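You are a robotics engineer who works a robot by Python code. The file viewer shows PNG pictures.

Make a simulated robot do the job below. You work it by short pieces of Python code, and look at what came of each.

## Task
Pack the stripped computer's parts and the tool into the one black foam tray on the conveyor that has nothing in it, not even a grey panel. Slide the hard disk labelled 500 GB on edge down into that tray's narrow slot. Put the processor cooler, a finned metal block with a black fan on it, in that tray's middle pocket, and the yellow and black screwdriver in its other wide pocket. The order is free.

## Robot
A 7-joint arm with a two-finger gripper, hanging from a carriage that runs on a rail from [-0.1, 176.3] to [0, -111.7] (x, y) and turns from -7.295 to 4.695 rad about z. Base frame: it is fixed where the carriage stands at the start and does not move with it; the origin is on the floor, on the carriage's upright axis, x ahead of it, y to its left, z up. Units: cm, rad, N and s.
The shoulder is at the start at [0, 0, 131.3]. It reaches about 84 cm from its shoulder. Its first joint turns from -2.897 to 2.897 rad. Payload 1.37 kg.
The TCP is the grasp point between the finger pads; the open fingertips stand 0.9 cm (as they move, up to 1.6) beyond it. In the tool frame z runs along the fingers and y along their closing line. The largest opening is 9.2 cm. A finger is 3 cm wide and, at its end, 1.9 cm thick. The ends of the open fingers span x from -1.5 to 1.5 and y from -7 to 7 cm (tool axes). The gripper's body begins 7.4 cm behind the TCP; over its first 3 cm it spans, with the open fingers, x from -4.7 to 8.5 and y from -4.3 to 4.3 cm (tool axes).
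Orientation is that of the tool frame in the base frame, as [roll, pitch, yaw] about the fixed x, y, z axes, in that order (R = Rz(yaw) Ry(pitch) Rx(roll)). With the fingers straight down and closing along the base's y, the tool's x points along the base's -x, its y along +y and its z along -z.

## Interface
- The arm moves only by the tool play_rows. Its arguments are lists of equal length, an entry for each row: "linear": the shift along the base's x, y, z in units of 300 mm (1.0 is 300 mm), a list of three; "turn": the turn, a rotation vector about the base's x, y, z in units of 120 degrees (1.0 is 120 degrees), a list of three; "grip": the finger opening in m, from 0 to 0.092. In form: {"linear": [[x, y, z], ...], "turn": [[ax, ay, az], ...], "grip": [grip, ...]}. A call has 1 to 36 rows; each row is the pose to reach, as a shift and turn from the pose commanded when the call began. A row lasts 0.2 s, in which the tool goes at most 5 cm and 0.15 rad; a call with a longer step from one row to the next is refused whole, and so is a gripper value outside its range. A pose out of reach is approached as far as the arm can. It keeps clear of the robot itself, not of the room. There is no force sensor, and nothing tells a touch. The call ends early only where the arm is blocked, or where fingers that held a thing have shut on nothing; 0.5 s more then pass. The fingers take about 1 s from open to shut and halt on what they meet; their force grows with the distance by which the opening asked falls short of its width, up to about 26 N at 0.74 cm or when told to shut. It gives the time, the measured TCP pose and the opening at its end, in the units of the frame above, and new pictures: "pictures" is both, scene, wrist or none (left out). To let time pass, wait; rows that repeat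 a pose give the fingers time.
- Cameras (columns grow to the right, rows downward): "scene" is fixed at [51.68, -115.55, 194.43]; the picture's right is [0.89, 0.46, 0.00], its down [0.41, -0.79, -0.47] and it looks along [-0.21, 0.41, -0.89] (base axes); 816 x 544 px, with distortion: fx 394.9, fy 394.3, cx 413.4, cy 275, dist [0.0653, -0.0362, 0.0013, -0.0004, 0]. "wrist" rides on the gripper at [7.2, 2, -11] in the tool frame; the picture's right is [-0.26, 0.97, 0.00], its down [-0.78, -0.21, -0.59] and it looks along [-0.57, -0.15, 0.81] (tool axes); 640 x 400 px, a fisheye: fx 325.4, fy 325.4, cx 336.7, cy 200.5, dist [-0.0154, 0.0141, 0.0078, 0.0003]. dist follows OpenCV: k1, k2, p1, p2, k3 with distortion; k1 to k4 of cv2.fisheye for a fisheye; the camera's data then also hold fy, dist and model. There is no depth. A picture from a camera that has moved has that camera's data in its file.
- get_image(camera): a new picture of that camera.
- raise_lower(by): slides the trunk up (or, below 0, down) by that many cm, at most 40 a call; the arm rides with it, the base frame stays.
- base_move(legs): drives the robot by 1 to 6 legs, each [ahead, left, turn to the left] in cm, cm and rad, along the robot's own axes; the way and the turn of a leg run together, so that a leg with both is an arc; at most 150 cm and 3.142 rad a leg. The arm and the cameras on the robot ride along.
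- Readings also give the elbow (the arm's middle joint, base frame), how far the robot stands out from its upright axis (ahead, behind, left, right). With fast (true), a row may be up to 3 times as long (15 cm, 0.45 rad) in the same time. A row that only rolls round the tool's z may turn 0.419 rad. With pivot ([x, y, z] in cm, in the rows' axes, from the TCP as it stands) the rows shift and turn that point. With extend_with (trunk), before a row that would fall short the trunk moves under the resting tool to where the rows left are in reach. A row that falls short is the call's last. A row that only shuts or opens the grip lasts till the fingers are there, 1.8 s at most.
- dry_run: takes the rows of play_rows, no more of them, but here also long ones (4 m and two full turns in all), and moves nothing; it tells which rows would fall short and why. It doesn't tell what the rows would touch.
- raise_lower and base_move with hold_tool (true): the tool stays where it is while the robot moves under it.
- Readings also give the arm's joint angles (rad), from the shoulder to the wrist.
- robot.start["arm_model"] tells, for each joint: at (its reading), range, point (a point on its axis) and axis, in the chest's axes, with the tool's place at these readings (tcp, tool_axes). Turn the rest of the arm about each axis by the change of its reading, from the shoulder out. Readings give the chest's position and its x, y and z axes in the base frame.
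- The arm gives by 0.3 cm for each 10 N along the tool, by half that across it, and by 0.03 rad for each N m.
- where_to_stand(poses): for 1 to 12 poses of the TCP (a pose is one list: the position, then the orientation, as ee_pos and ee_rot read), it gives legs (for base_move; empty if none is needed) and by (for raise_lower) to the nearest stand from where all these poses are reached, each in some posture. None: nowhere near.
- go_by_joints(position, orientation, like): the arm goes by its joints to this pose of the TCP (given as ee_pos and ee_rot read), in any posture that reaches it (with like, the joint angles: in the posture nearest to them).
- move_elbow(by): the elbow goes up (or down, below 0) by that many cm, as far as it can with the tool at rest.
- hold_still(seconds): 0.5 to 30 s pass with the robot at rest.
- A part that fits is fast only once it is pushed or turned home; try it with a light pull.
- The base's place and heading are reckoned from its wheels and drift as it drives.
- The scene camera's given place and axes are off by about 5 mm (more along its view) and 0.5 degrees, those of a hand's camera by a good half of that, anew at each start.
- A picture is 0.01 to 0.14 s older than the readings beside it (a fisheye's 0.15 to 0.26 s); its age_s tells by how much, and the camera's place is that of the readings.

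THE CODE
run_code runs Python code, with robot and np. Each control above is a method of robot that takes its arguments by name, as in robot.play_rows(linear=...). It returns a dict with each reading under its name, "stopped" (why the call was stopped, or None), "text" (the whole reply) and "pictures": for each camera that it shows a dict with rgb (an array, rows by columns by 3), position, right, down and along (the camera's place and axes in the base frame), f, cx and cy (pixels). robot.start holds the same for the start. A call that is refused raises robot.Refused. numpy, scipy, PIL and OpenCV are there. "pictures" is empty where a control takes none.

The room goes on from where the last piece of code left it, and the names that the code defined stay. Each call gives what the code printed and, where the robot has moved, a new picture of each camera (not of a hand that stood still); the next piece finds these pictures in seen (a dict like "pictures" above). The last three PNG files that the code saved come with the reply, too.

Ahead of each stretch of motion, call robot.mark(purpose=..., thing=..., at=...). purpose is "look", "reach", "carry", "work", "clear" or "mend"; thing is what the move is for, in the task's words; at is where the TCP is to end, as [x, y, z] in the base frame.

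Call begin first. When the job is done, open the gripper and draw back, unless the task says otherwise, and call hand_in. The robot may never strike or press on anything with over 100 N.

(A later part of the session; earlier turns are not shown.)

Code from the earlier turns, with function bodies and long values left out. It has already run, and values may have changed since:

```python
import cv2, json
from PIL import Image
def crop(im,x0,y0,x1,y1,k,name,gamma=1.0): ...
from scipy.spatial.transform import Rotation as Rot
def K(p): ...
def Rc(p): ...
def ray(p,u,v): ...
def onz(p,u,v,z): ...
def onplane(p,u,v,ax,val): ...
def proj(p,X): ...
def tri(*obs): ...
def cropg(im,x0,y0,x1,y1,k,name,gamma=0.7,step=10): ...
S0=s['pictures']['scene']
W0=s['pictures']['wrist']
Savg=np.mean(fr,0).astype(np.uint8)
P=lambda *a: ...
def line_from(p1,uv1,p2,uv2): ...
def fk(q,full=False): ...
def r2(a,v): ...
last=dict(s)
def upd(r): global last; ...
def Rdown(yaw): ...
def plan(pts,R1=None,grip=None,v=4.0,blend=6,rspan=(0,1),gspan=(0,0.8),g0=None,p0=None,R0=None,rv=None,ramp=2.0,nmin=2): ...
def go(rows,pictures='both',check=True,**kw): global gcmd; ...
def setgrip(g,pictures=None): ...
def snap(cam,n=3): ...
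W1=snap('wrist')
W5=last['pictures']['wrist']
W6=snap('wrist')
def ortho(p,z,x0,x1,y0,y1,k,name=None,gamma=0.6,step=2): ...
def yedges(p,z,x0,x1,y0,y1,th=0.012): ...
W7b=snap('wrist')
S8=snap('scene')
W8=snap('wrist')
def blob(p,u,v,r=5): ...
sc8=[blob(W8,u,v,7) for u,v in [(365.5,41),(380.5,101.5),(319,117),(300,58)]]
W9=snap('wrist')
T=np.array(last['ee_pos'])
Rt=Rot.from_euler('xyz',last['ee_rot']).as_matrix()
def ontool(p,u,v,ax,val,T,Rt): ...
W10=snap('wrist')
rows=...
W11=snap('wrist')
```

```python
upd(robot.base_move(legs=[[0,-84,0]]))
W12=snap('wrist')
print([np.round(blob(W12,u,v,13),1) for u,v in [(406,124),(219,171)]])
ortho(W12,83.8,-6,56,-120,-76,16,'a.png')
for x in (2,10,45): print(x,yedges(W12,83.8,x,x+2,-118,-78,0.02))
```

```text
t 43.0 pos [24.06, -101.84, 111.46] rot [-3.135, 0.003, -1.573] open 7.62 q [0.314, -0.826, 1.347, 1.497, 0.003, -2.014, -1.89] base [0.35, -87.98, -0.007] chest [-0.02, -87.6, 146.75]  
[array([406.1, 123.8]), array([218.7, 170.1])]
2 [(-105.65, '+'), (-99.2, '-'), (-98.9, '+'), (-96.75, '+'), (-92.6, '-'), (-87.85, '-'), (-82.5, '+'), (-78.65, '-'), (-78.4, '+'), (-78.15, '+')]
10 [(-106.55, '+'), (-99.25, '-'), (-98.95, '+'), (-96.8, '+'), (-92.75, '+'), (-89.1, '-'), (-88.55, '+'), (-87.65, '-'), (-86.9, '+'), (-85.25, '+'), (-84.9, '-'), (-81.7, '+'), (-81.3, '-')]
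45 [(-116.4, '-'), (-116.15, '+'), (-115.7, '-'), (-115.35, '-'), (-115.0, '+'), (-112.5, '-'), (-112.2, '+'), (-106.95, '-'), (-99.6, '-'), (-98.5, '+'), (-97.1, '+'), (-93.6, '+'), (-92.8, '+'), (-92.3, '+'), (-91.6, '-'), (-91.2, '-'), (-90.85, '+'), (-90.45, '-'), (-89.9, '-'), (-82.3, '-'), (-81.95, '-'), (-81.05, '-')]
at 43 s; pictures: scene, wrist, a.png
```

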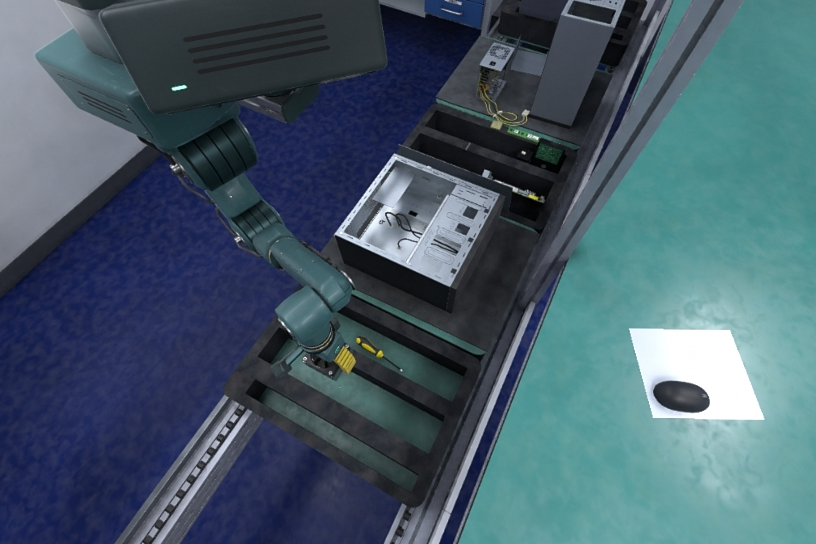

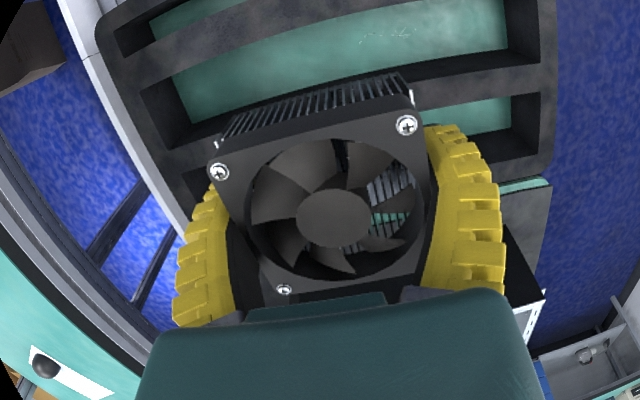

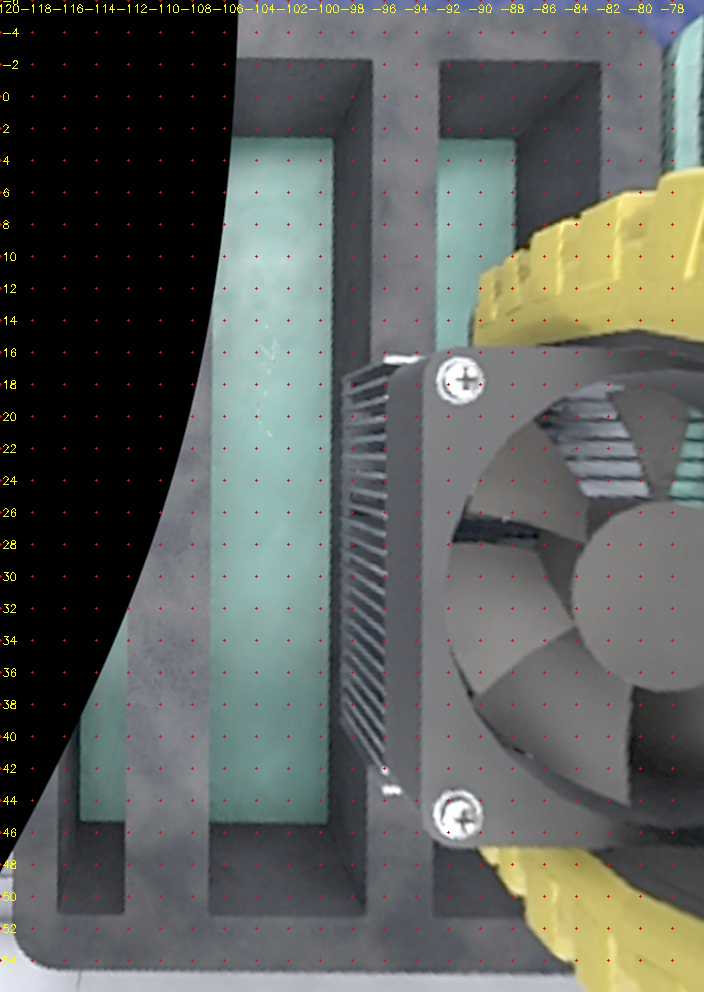

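```python
robot.mark(purpose='carry',thing='processor cooler',at=[24,-101.85,77.3])
go(plan([[24,-101.85,77.3]],Rdown(np.pi+np.pi/2-0.004),v=3.2,ramp=4),pictures=None)
W13=snap('wrist')
print([np.round(blob(W13,u,v,13),1) for u,v in [(406,124),(219,171)]])
cropg(W13['rgb'],0,0,640,400,2,'a.png',0.5,step=20)
```

```text
t 46.3 pos [23.93, -102.04, 77.44] rot [3.138, -0.001, -1.573] open 7.62 q [0.311, -0.25, 0.552, 0.719, -0.003, -1.026, -1.888] base [0.35, -88.01, -0.007] chest [-0.03, -87.64, 146.75]  
[array([407.3, 130.7]), array([222.4, 177.4])]
at 46 s; pictures: scene, wrist, a.png
```

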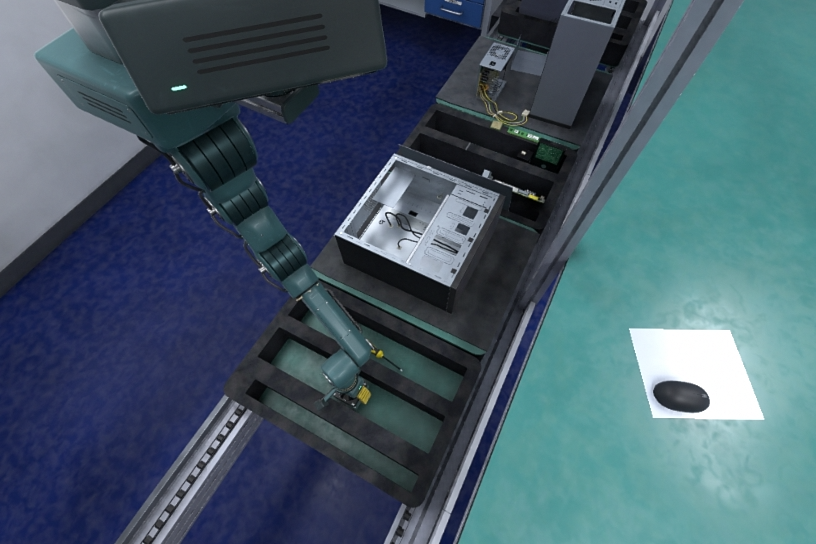

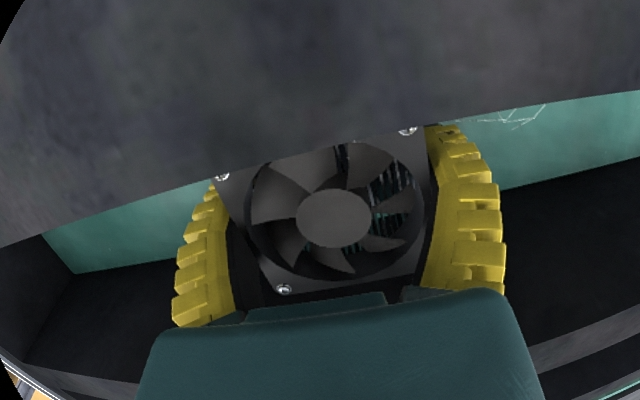

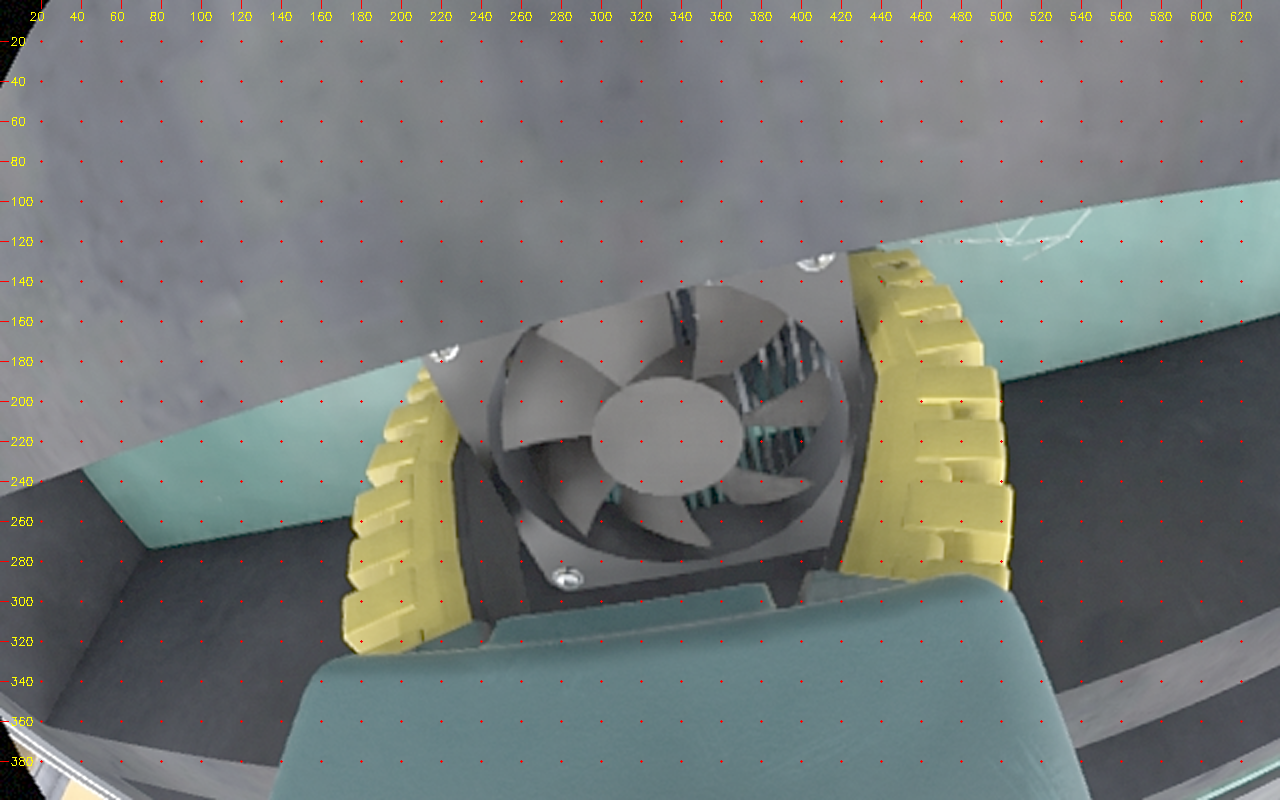

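```python
uv=proj(W12,[45.4,-99.6,83.8])[0];print('floor corner',tri((W12,*uv),(W13,74,274)))
uv=proj(W12,[51.2,-97.1,83.8])[0];print('top corner',tri((W12,*uv),(W13,23,361)))
for a,b in [((585,70),(502,176.5)),((600.5,68),(518,173)),((577.5,149),(498,228.5)),((592.5,146.5),(513,227))]:
    print('disk top',tri((W0,*a),(W5,*b)),onz(W0,*a,88.7).round(2),onz(W5,*b,88.7).round(2))
print('disk bottom',onz(W0,523,50,74).round(2),onz(W0,525,105,74).round(2))
print('pocket',onz(W0,581.5,30,83.9).round(2),onz(W0,514.5,148,83.9).round(2),'ram',onz(W0,589,60,84).round(2),onz(W0,606,59,84).round(2))
```

```text
floor corner (array([ 51.64, -96.98,  73.42]), [0.05, 0.05])
top corner (array([ 51.49, -96.97,  83.42]), [0.01, 0.01])
disk top (array([39.94,  3.57, 88.59]), [0.04, 0.04]) [39.93  3.52 88.7 ] [39.83  3.49 88.7 ]
disk top (array([39.94,  6.01, 88.57]), [0.0, 0.0]) [39.89  5.88 88.7 ] [39.85  5.94 88.7 ]
disk top (array([49.91,  3.72, 88.15]), [0.17, 0.17]) [49.69  3.43 88.7 ] [49.11  3.33 88.7 ]
disk top (array([49.9 ,  6.08, 88.5 ]), [0.06, 0.06]) [49.81  5.95 88.7 ] [49.61  5.92 88.7 ]
disk bottom [41.04  3.81 74.  ] [49.84  3.84 74.  ]
pocket [36.59  6.92 83.9 ] [50.84 -3.25 83.9 ] ram [40.41  8.14 84.  ] [40.48 11.19 84.  ]
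at 46 s; pictures: none, as the robot has not moved
```

```python
for z in (83.4,83.6,83.8):
    print(z,[onz(W13,u,v,z).round(2)[:2] for u,v in [(100,213),(520,107),(135,382),(580,326),(600,347)]])
for z in (73.4,73.7,74):
    print(z,[onz(W13,u,v,z).round(2)[:2] for u,v in [(74,274),(170,258),(510,189),(630,158)]])
```

```text
83.4 [array([  28.69, -106.75]), array([  19.12, -106.69]), array([ 36.92, -96.63]), array([ 14.85, -96.57]), array([ 12.03, -92.56])]
83.6 [array([  28.43, -106.85]), array([  19.23, -106.78]), array([ 36.34, -97.11]), array([ 15.12, -97.06]), array([ 12.42, -93.21])]
83.8 [array([  28.16, -106.94]), array([  19.34, -106.88]), array([ 35.76, -97.6 ]), array([ 15.4 , -97.54]), array([ 12.8 , -93.85])]
73.4 [array([ 51.65, -96.92]), array([ 38.18, -96.8 ]), array([ 14.17, -96.52]), array([  3.46, -96.53])]
73.7 [array([ 51.07, -97.17]), array([ 37.86, -97.04]), array([ 14.32, -96.77]), array([  3.83, -96.78])]
74 [array([ 50.48, -97.41]), array([ 37.54, -97.29]), array([ 14.48, -97.02]), array([  4.19, -97.03])]
at 46 s; pictures: none, as the robot has not moved
```

```python
robot.mark(purpose='carry',thing='processor cooler',at=[24,-101.9,76.8])
go(dict(linear=[[0,0.1/30,-0.6/30]],turn=[[0,0,0]],grip=[0.0]),pictures=None)
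Wa=snap('wrist')
robot.mark(purpose='clear',thing='processor cooler',at=[24,-101.9,92])
setgrip(9.2)
Wb=snap('wrist')
print([np.round(blob(w,284,289,9),1) for w in (W13,Wa,Wb)])
```

```text
t 46.8 pos [23.84, -101.82, 76.71] rot [3.136, -0.001, -1.573] open 7.62 q [0.305, -0.225, 0.529, 0.696, -0.003, -1.005, -1.881] base [0.34, -88.01, -0.007] chest [-0.03, -87.63, 146.75]  
t 47.6 pos [23.87, -101.84, 76.74] rot [3.136, -0.001, -1.573] open 9.17 q [0.305, -0.227, 0.531, 0.698, -0.003, -1.005, -1.881] base [0.34, -88.01, -0.007] chest [-0.03, -87.64, 146.75]  
[array([282. , 288.8]), array([282.6, 289. ]), array([284.4, 283.9])]
at 48 s; pictures: scene, wrist
```

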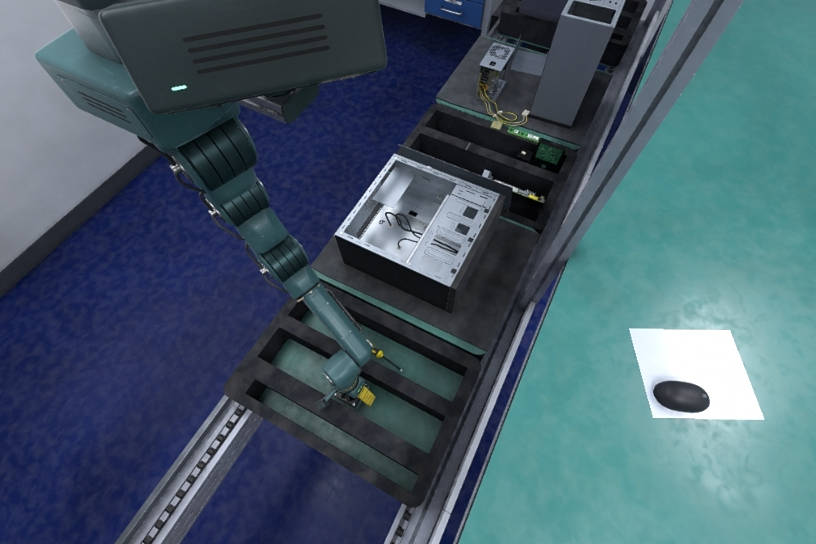

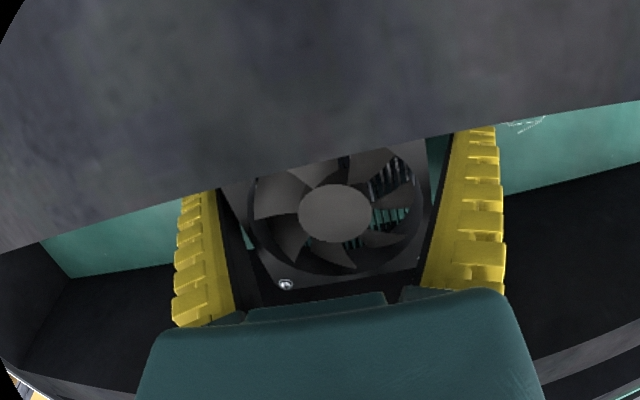

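```python
print('tower corner',tri((W1,581,248),(W5,587,95)), 'other',onz(W1,553,318,84.1),onz(W5,578,191,84.1))
im=cv2.resize(Savg[40:150,480:600],None,fx=8,fy=8,interpolation=cv2.INTER_CUBIC).copy()
c0=np.array([36.8,-22.8,128.4]);ax=np.array([.4017,.9158,0]);e1=np.array([.9158,-.4017,0]);e2=np.array([0,0,1.])
for t,r,col in [(-4,2.5,(255,0,0)),(8,3,(255,255,0)),(10,3,(0,255,0)),(12,3,(255,0,255))]:
    a=np.linspace(0,2*np.pi,40);uv=proj(S0,c0+t*ax+r*(np.outer(np.cos(a),e1)+np.outer(np.sin(a),e2)))
    cv2.polylines(im,[((uv-[480,40]+.5)*8).astype(np.int32)],True,col,1)
Image.fromarray(im).save('a.png')
```

```text
tower corner (array([31.54, 18.95, 85.93]), [0.03, 0.03]) other [50.17077   20.6408101 84.1      ] [50.09080083 21.5612583  84.1       ]
at 48 s; pictures: a.png
```

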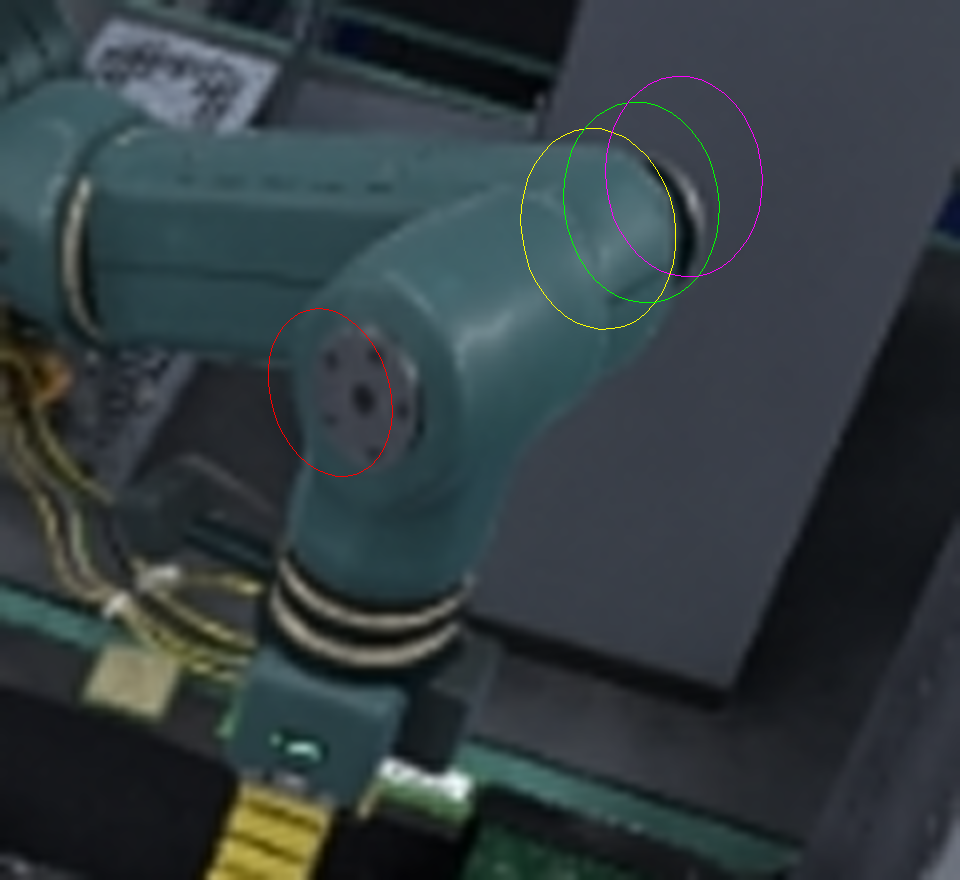

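```python
robot.mark(purpose='clear',thing='processor cooler',at=[31,-88,110])
T=last['ee_pos']
go(plan([[T[0],T[1],95],[31,-88,110]],Rdown(np.pi),grip=6.0,blend=7,rspan=(0.28,1),gspan=(0.35,0.9),v=4),pictures=None)
W14=snap('wrist')
cropg(W14['rgb'],0,0,640,400,2,'b.png',0.7,step=20)
robot.mark(purpose='reach',thing='hard disk labelled 500 GB',at=[44.9,4.8,86.3])
if not last['stopped']: upd(robot.base_move(legs=[[0,87,0]]))
W15=snap('wrist')
cropg(W15['rgb'],0,0,640,400,2,'a.png',0.7,step=20)
```

```text
t 51.7 pos [30.99, -88.17, 110.05] rot [-3.136, -0.001, 3.141] open 6.05 q [-0.197, -0.649, 1.264, 1.379, -0.007, -1.993, 0.185] base [0.34, -88.01, -0.007] chest [-0.03, -87.64, 146.75]  
t 56.3 pos [31.04, -0.66, 110.13] rot [-3.137, 0.0, -3.141] open 6.05 q [-0.195, -0.649, 1.264, 1.379, -0.005, -1.995, 0.182] base [-0.04, -0.17, -0.011] chest [0.07, -0.27, 146.66]
at 56 s; pictures: scene, wrist, b.png, a.png
```

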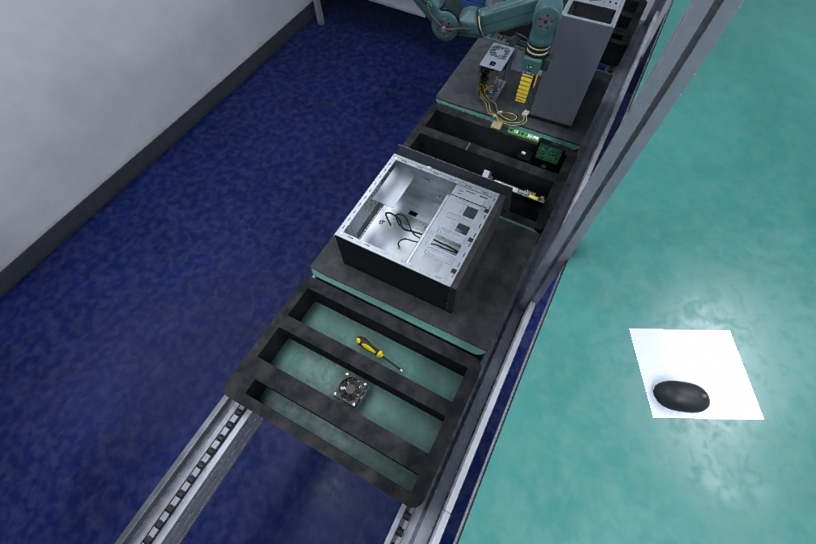

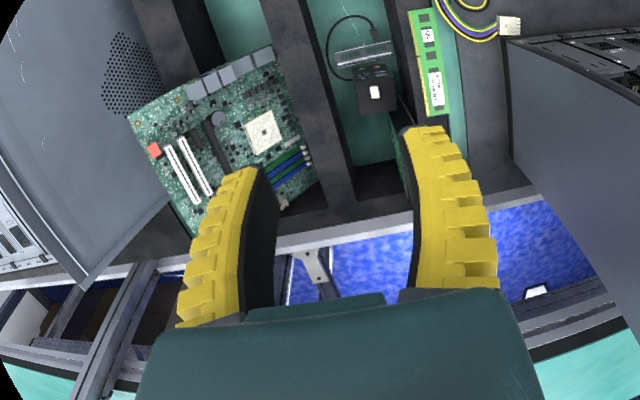

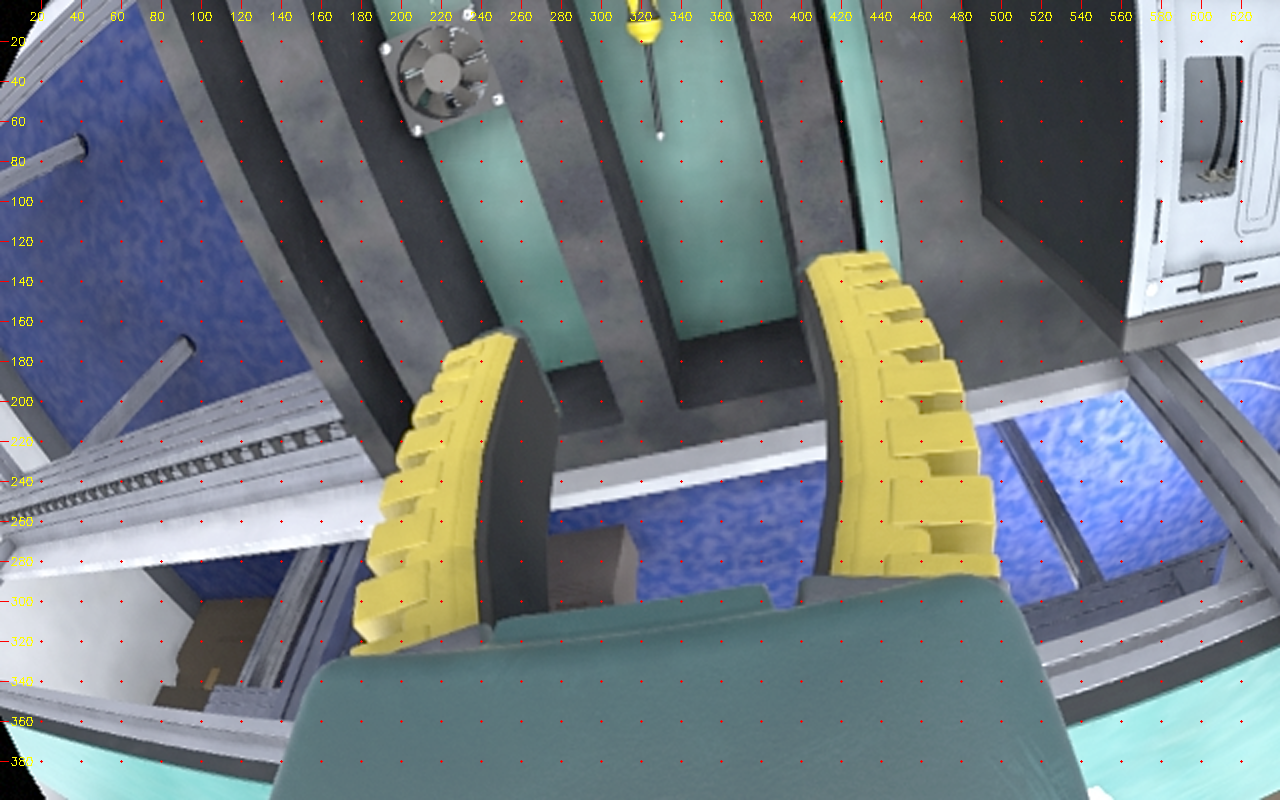

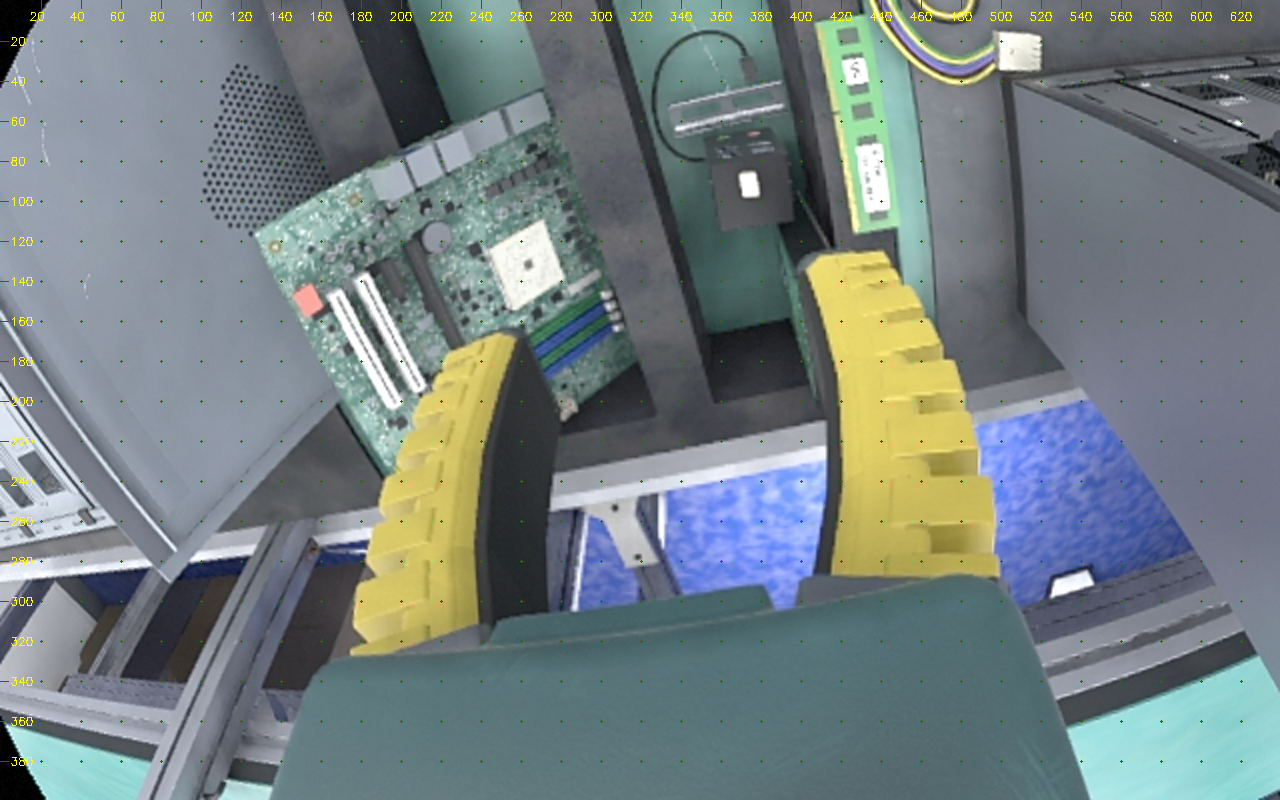

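```python
P('ram corner',onz(W15,428,117,84),'pocket corner',onz(W15,356,201,83.9),'tower',onz(W15,505,39,84.1),onz(W15,509,154,84.1), 'tower edge up',onplane(W15,639,100,0,31.6))
print('sd tip',tri((W14,329.5,67),(W7b,350.5,242)))
robot.mark(purpose='reach',thing='hard disk labelled 500 GB',at=[44.9,5.2,93])
go(plan([[44.9,5.2,93]],Rdown(np.pi-np.radians(65)),rspan=(0,1)),pictures=None)
W16=snap('wrist',5)
cropg(W16['rgb'],0,0,640,400,2,'a.png',0.7,step=20)
def orthoy(p,y,x0,x1,z0,z1,k,name,gamma=0.8):
    X,Z=np.meshgrid(np.arange(x1,x0,-1/k),np.arange(z1,z0,-1/k))
    uv=proj(p,np.c_[X.ravel(),np.full(X.size,y),Z.ravel()]).astype(np.float32).reshape(*X.shape,2)
    o=cv2.remap(p['rgb'],uv[...,0],uv[...,1],cv2.INTER_CUBIC);Image.fromarray(((o/255.)**gamma*255).astype(np.uint8)).save(name)
orthoy(W16,6.05,38,52,74,90,40,'b.png')
```

```text
ram corner [40.7  8.5 84. ] pocket corner [51.1 -3.3 83.9] tower [32.3 19.8 84.1] [48.6 19.8 84.1] tower edge up [ 31.6  18.6 106.7]
sd tip (array([ 32.03, -89.44,  81.46]), [0.03, 0.03])
t 59.0 pos [44.96, 5.23, 92.86] rot [-3.137, -0.002, 2.005] open 6.05 q [-0.264, 0.192, 0.641, 0.559, 0.0, -1.395, 1.389] base [-0.03, -0.15, -0.011] chest [0.01, -0.16, 147.2]
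at 59 s; pictures: scene, wrist, a.png, b.png
```

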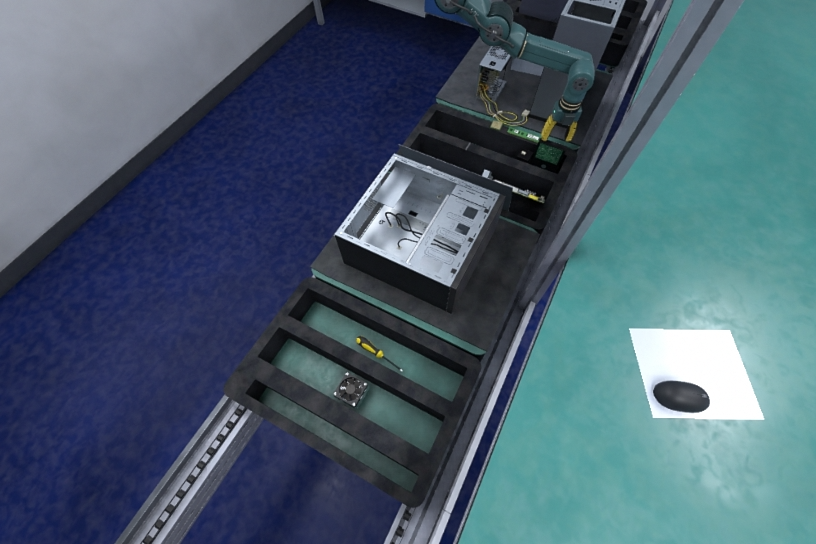

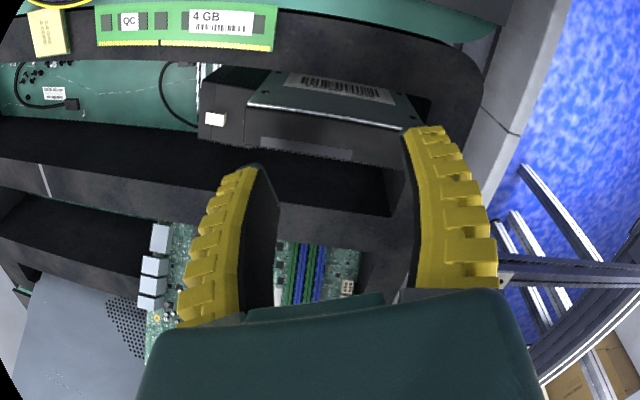

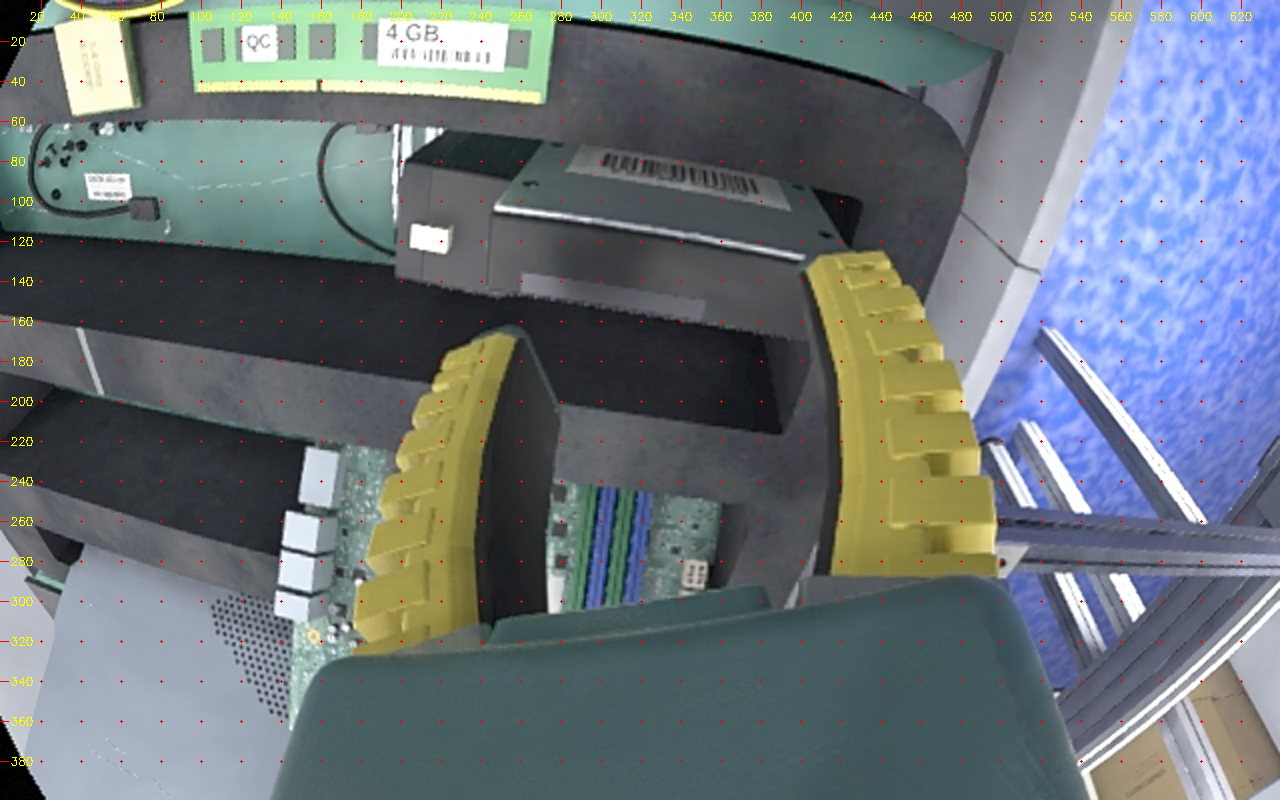

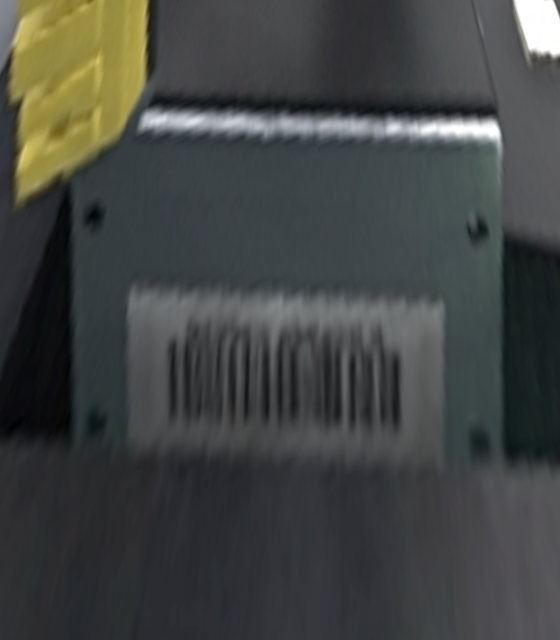

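```python
cropg(W16['rgb'],225,60,445,190,5,'a.png',0.6)
cropg(W14['rgb'],290,0,370,85,10,'b.png',0.8)
for z in (88.2,88.6,89.0):
    print(z,[onz(W16,u,v,z).round(2)[:2] for u,v in [(246.5,102),(400,127.5),(244,144),(400,168.5),(426,122)]])
print('ram',onz(W16,272.5,51,84.0).round(2),onz(W15,428,117,84).round(2),tri((W16,272.5,51),(W15,428,117)))
print('pocket corner',tri((W16,390,216),(W15,356,201)))
print('white',tri((W16,215,118.5),(W15,374.5,91.5)))
print('case corner W14',onz(W14,490,106,84),'W7',onz(W7b,566,281,84),'W6',onz(W6,491,162,84))
print('tip W14-S',tri((W14,329.5,67),(S8,401,370)),'collar',tri((W14,322,14),(S8,378.5,353.5)))
print('floor corner W14-S',tri((W14,340,203),(S8,451.5,401.5)), 'fan screw',tri((W14,249,49),(seen['scene'],366.5,385)))
```

```text
88.2 [array([39.86,  6.67]), array([48.05,  6.54]), array([39.82,  4.18]), array([48.72,  4.08]), array([49.36,  7.15])]
88.6 [array([39.95,  6.82]), array([47.94,  6.7 ]), array([39.92,  4.39]), array([48.59,  4.3 ]), array([49.21,  7.29])]
89.0 [array([40.05,  6.97]), array([47.83,  6.85]), array([40.01,  4.6 ]), array([48.46,  4.51]), array([49.07,  7.43])]
ram [40.26  8.7  84.  ] [40.71  8.47 84.  ] (array([40.43,  8.58, 84.34]), [0.22, 0.22])
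pocket corner (array([50.9 , -3.14, 83.61]), [0.33, 0.33])
white (array([36.27,  2.83, 82.63]), [0.24, 0.24])
case corner W14 [ 40.54610746 -70.61724322  84.        ] W7 [ 41.36197716 -69.75393859  84.        ] W6 [ 40.44649021 -70.35437885  84.        ]
tip W14-S (array([ 33.96, -90.08,  72.73]), [0.19, 0.19]) collar (array([ 25.68, -88.97,  74.26]), [0.0, 0.0])
floor corner W14-S (array([ 51.67, -93.27,  82.37]), [0.15, 0.15]) fan screw (array([ 27.46, -99.45,  76.81]), [0.39, 0.39])
at 59 s; pictures: a.png, b.png
```

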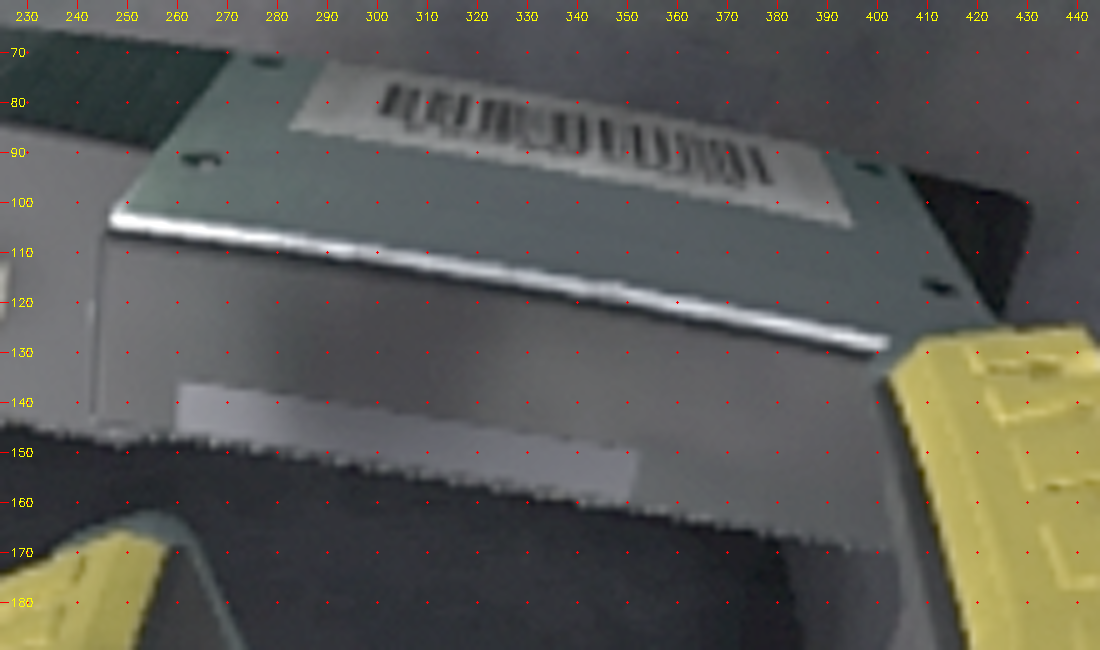

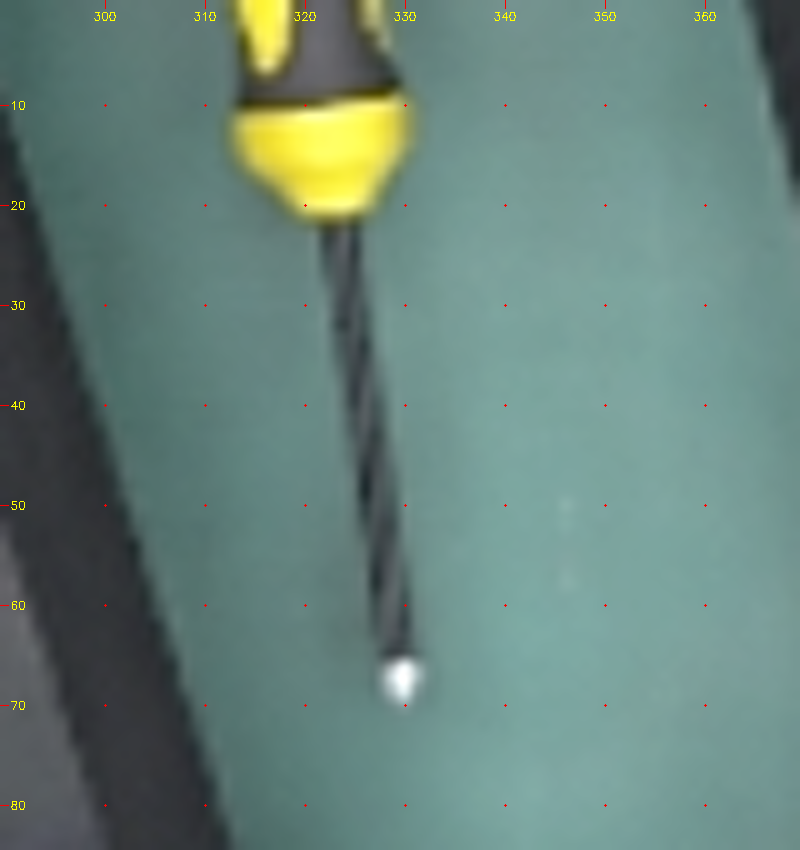

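```python
robot.mark(purpose='reach',thing='hard disk labelled 500 GB',at=[45.0,5.35,86.2])
p0=np.array(last['ee_pos']);d=np.array([45.0,5.35,86.2])-p0
rv=(Rdown(np.pi-0.008)*Rot.from_euler('xyz',last['ee_rot']).inv()).as_rotvec()
f=[0.02,.06,.11,.17,.24,.33,.44,.58,.76,.92,1]; fr_=[.08,.205,.33,.455,.58,.705,.83,.95,1,1,1]
go(dict(linear=[(d*a/30).tolist() for a in f],turn=[(rv*b/np.radians(120)).tolist() for b in fr_],grip=[0.06]*11),pictures=None)
W17=snap('wrist')
cropg(W17['rgb'],160,0,520,330,3,'a.png',0.6,step=20)
```

```text
t 61.5 pos [44.7, 5.28, 86.4] rot [3.138, -0.002, 3.137] open 6.05 q [-0.265, 0.435, 0.325, 0.379, 0.003, -1.138, 0.258] base [-0.04, -0.15, -0.011] chest [0.0, -0.16, 147.2]
at 62 s; pictures: scene, wrist, a.png
```

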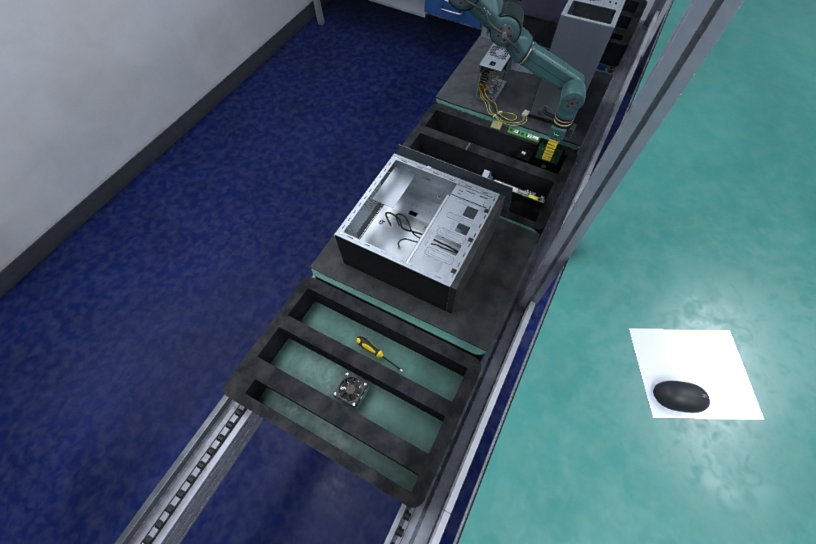

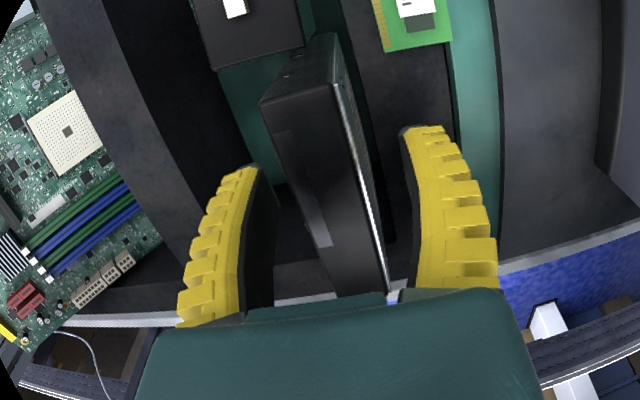

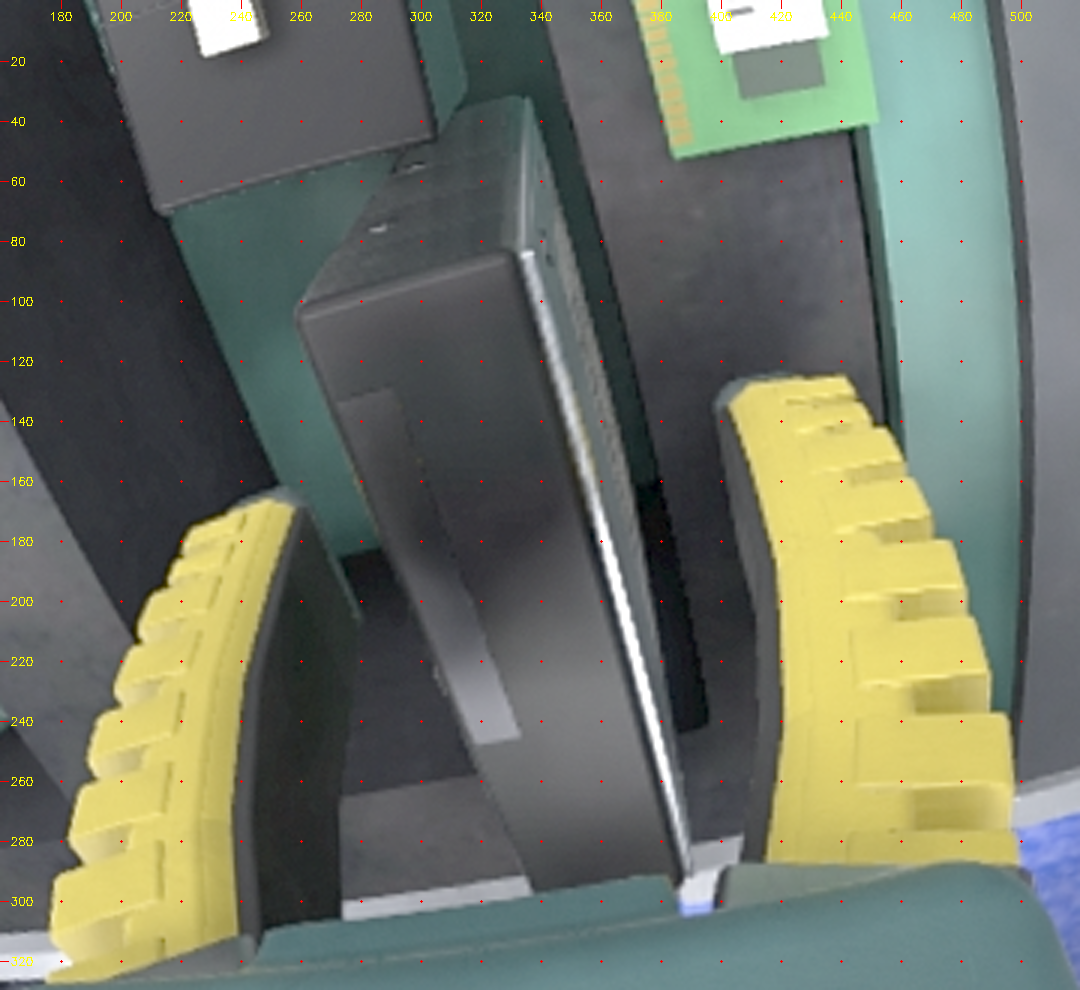

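```python
T=np.array(last['ee_pos']);Rt=Rot.from_euler('xyz',last['ee_rot']).as_matrix()
print('corner',tri((W16,247,103),(W17,335,84)),tri((W16,244,146),(W17,258,104)))
print('conn',tri((W16,352.5,150),(W17,333,245)),tri((W16,260,136),(W17,291,128.5)))
print('ram',tri((W16,272.5,51),(W17,384,52.5)),'pocket',tri((W16,431,99.5),(W17,395.5,241.5)))
for z in (-1.7,-2.1): print(z,[ontool(W17,u,v,2,z,T,Rt)[:2] for u,v in [(258,104),(336,84),(390.5,290),(337.5,297)]])
print('bottom',onz(W17,335,32,73.8).round(2))
```

```text
corner (array([39.96,  6.66, 88.42]), [0.05, 0.05]) (array([39.9 ,  4.28, 88.56]), [0.04, 0.04])
conn (array([45.76,  4.93, 88.59]), [0.0, 0.0]) (array([40.82,  5.07, 88.79]), [0.01, 0.01])
ram (array([40.29,  8.64, 83.95]), [0.06, 0.06]) pocket (array([50.81,  7.26, 83.87]), [0.05, 0.05])
-1.7 [array([ 4.7 , -1.13]), array([4.63, 1.32]), array([-5.07,  1.32]), array([-4.9 , -1.19])]
-2.1 [array([ 4.8 , -0.99]), array([4.74, 1.35]), array([-4.55,  1.35]), array([-4.38, -1.05])]
bottom [40.04  6.54 73.8 ]
at 62 s; pictures: none, as the robot has not moved
```

```python
setgrip(0)
W18=snap('wrist')
cropg(W18['rgb'],160,0,520,330,3,'a.png',0.6,step=20)
```

```text
t 62.5 pos [44.9, 5.36, 86.49] rot [3.138, -0.002, 3.137] open 1.69 q [-0.265, 0.429, 0.332, 0.382, 0.005, -1.143, 0.26] base [-0.04, -0.15, -0.011] chest [-0.01, -0.14, 147.21]
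at 63 s; pictures: scene, wrist, a.png
```

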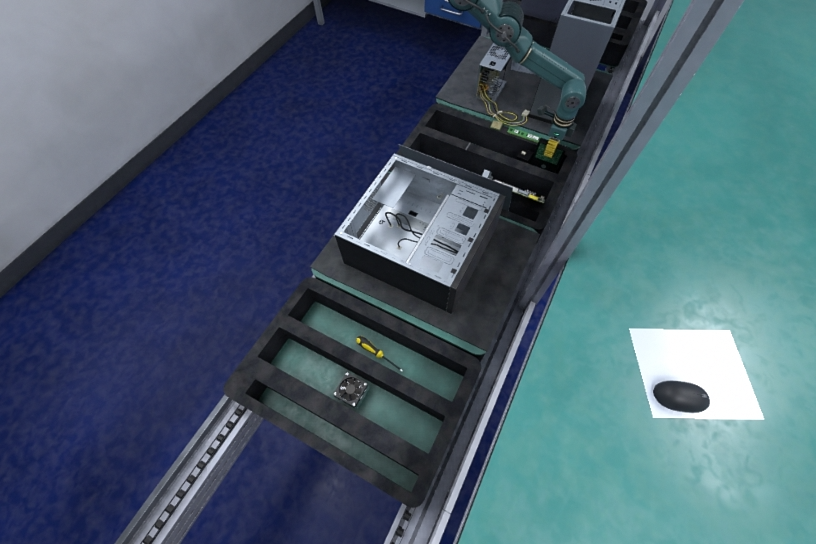

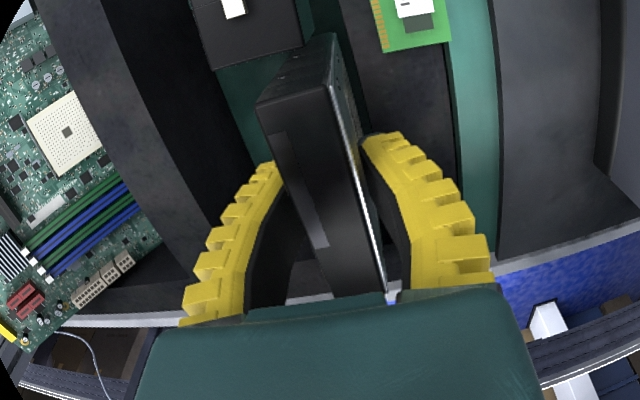

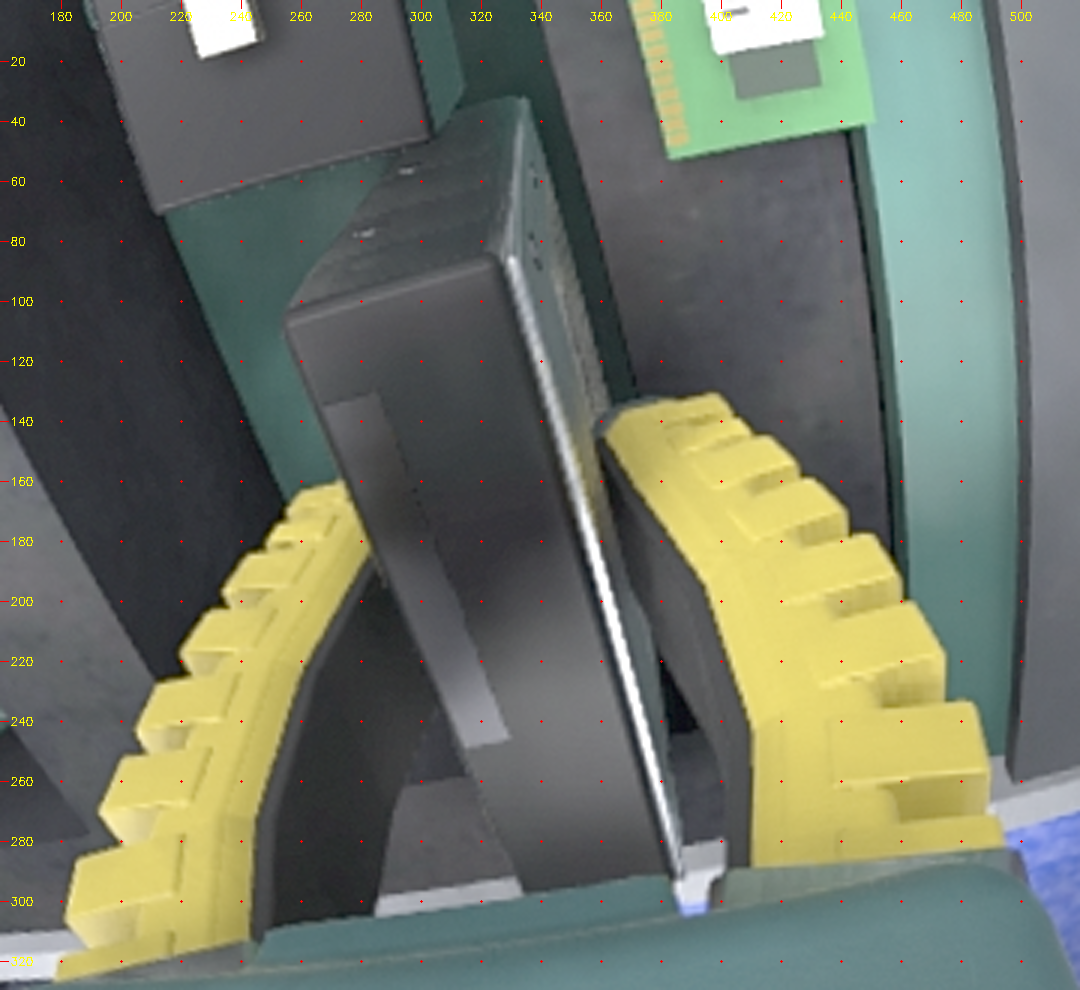

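```python
robot.mark(purpose='carry',thing='hard disk labelled 500 GB',at=[36,-114.4,86])
T=np.array(last['ee_pos'])
go(plan([T+[-0.1,-0.3,7]],None,v=1.8),pictures=None)
W19=snap('wrist')
cropg(W19['rgb'],160,0,520,330,3,'a.png',0.6,step=20)
```

```text
t 64.2 pos [44.84, 4.93, 93.21] rot [3.138, -0.002, 3.137] open 1.42 q [-0.258, 0.176, 0.651, 0.581, 0.003, -1.408, 0.253] base [-0.04, -0.15, -0.011] chest [-0.01, -0.16, 147.2]
at 64 s; pictures: scene, wrist, a.png
```

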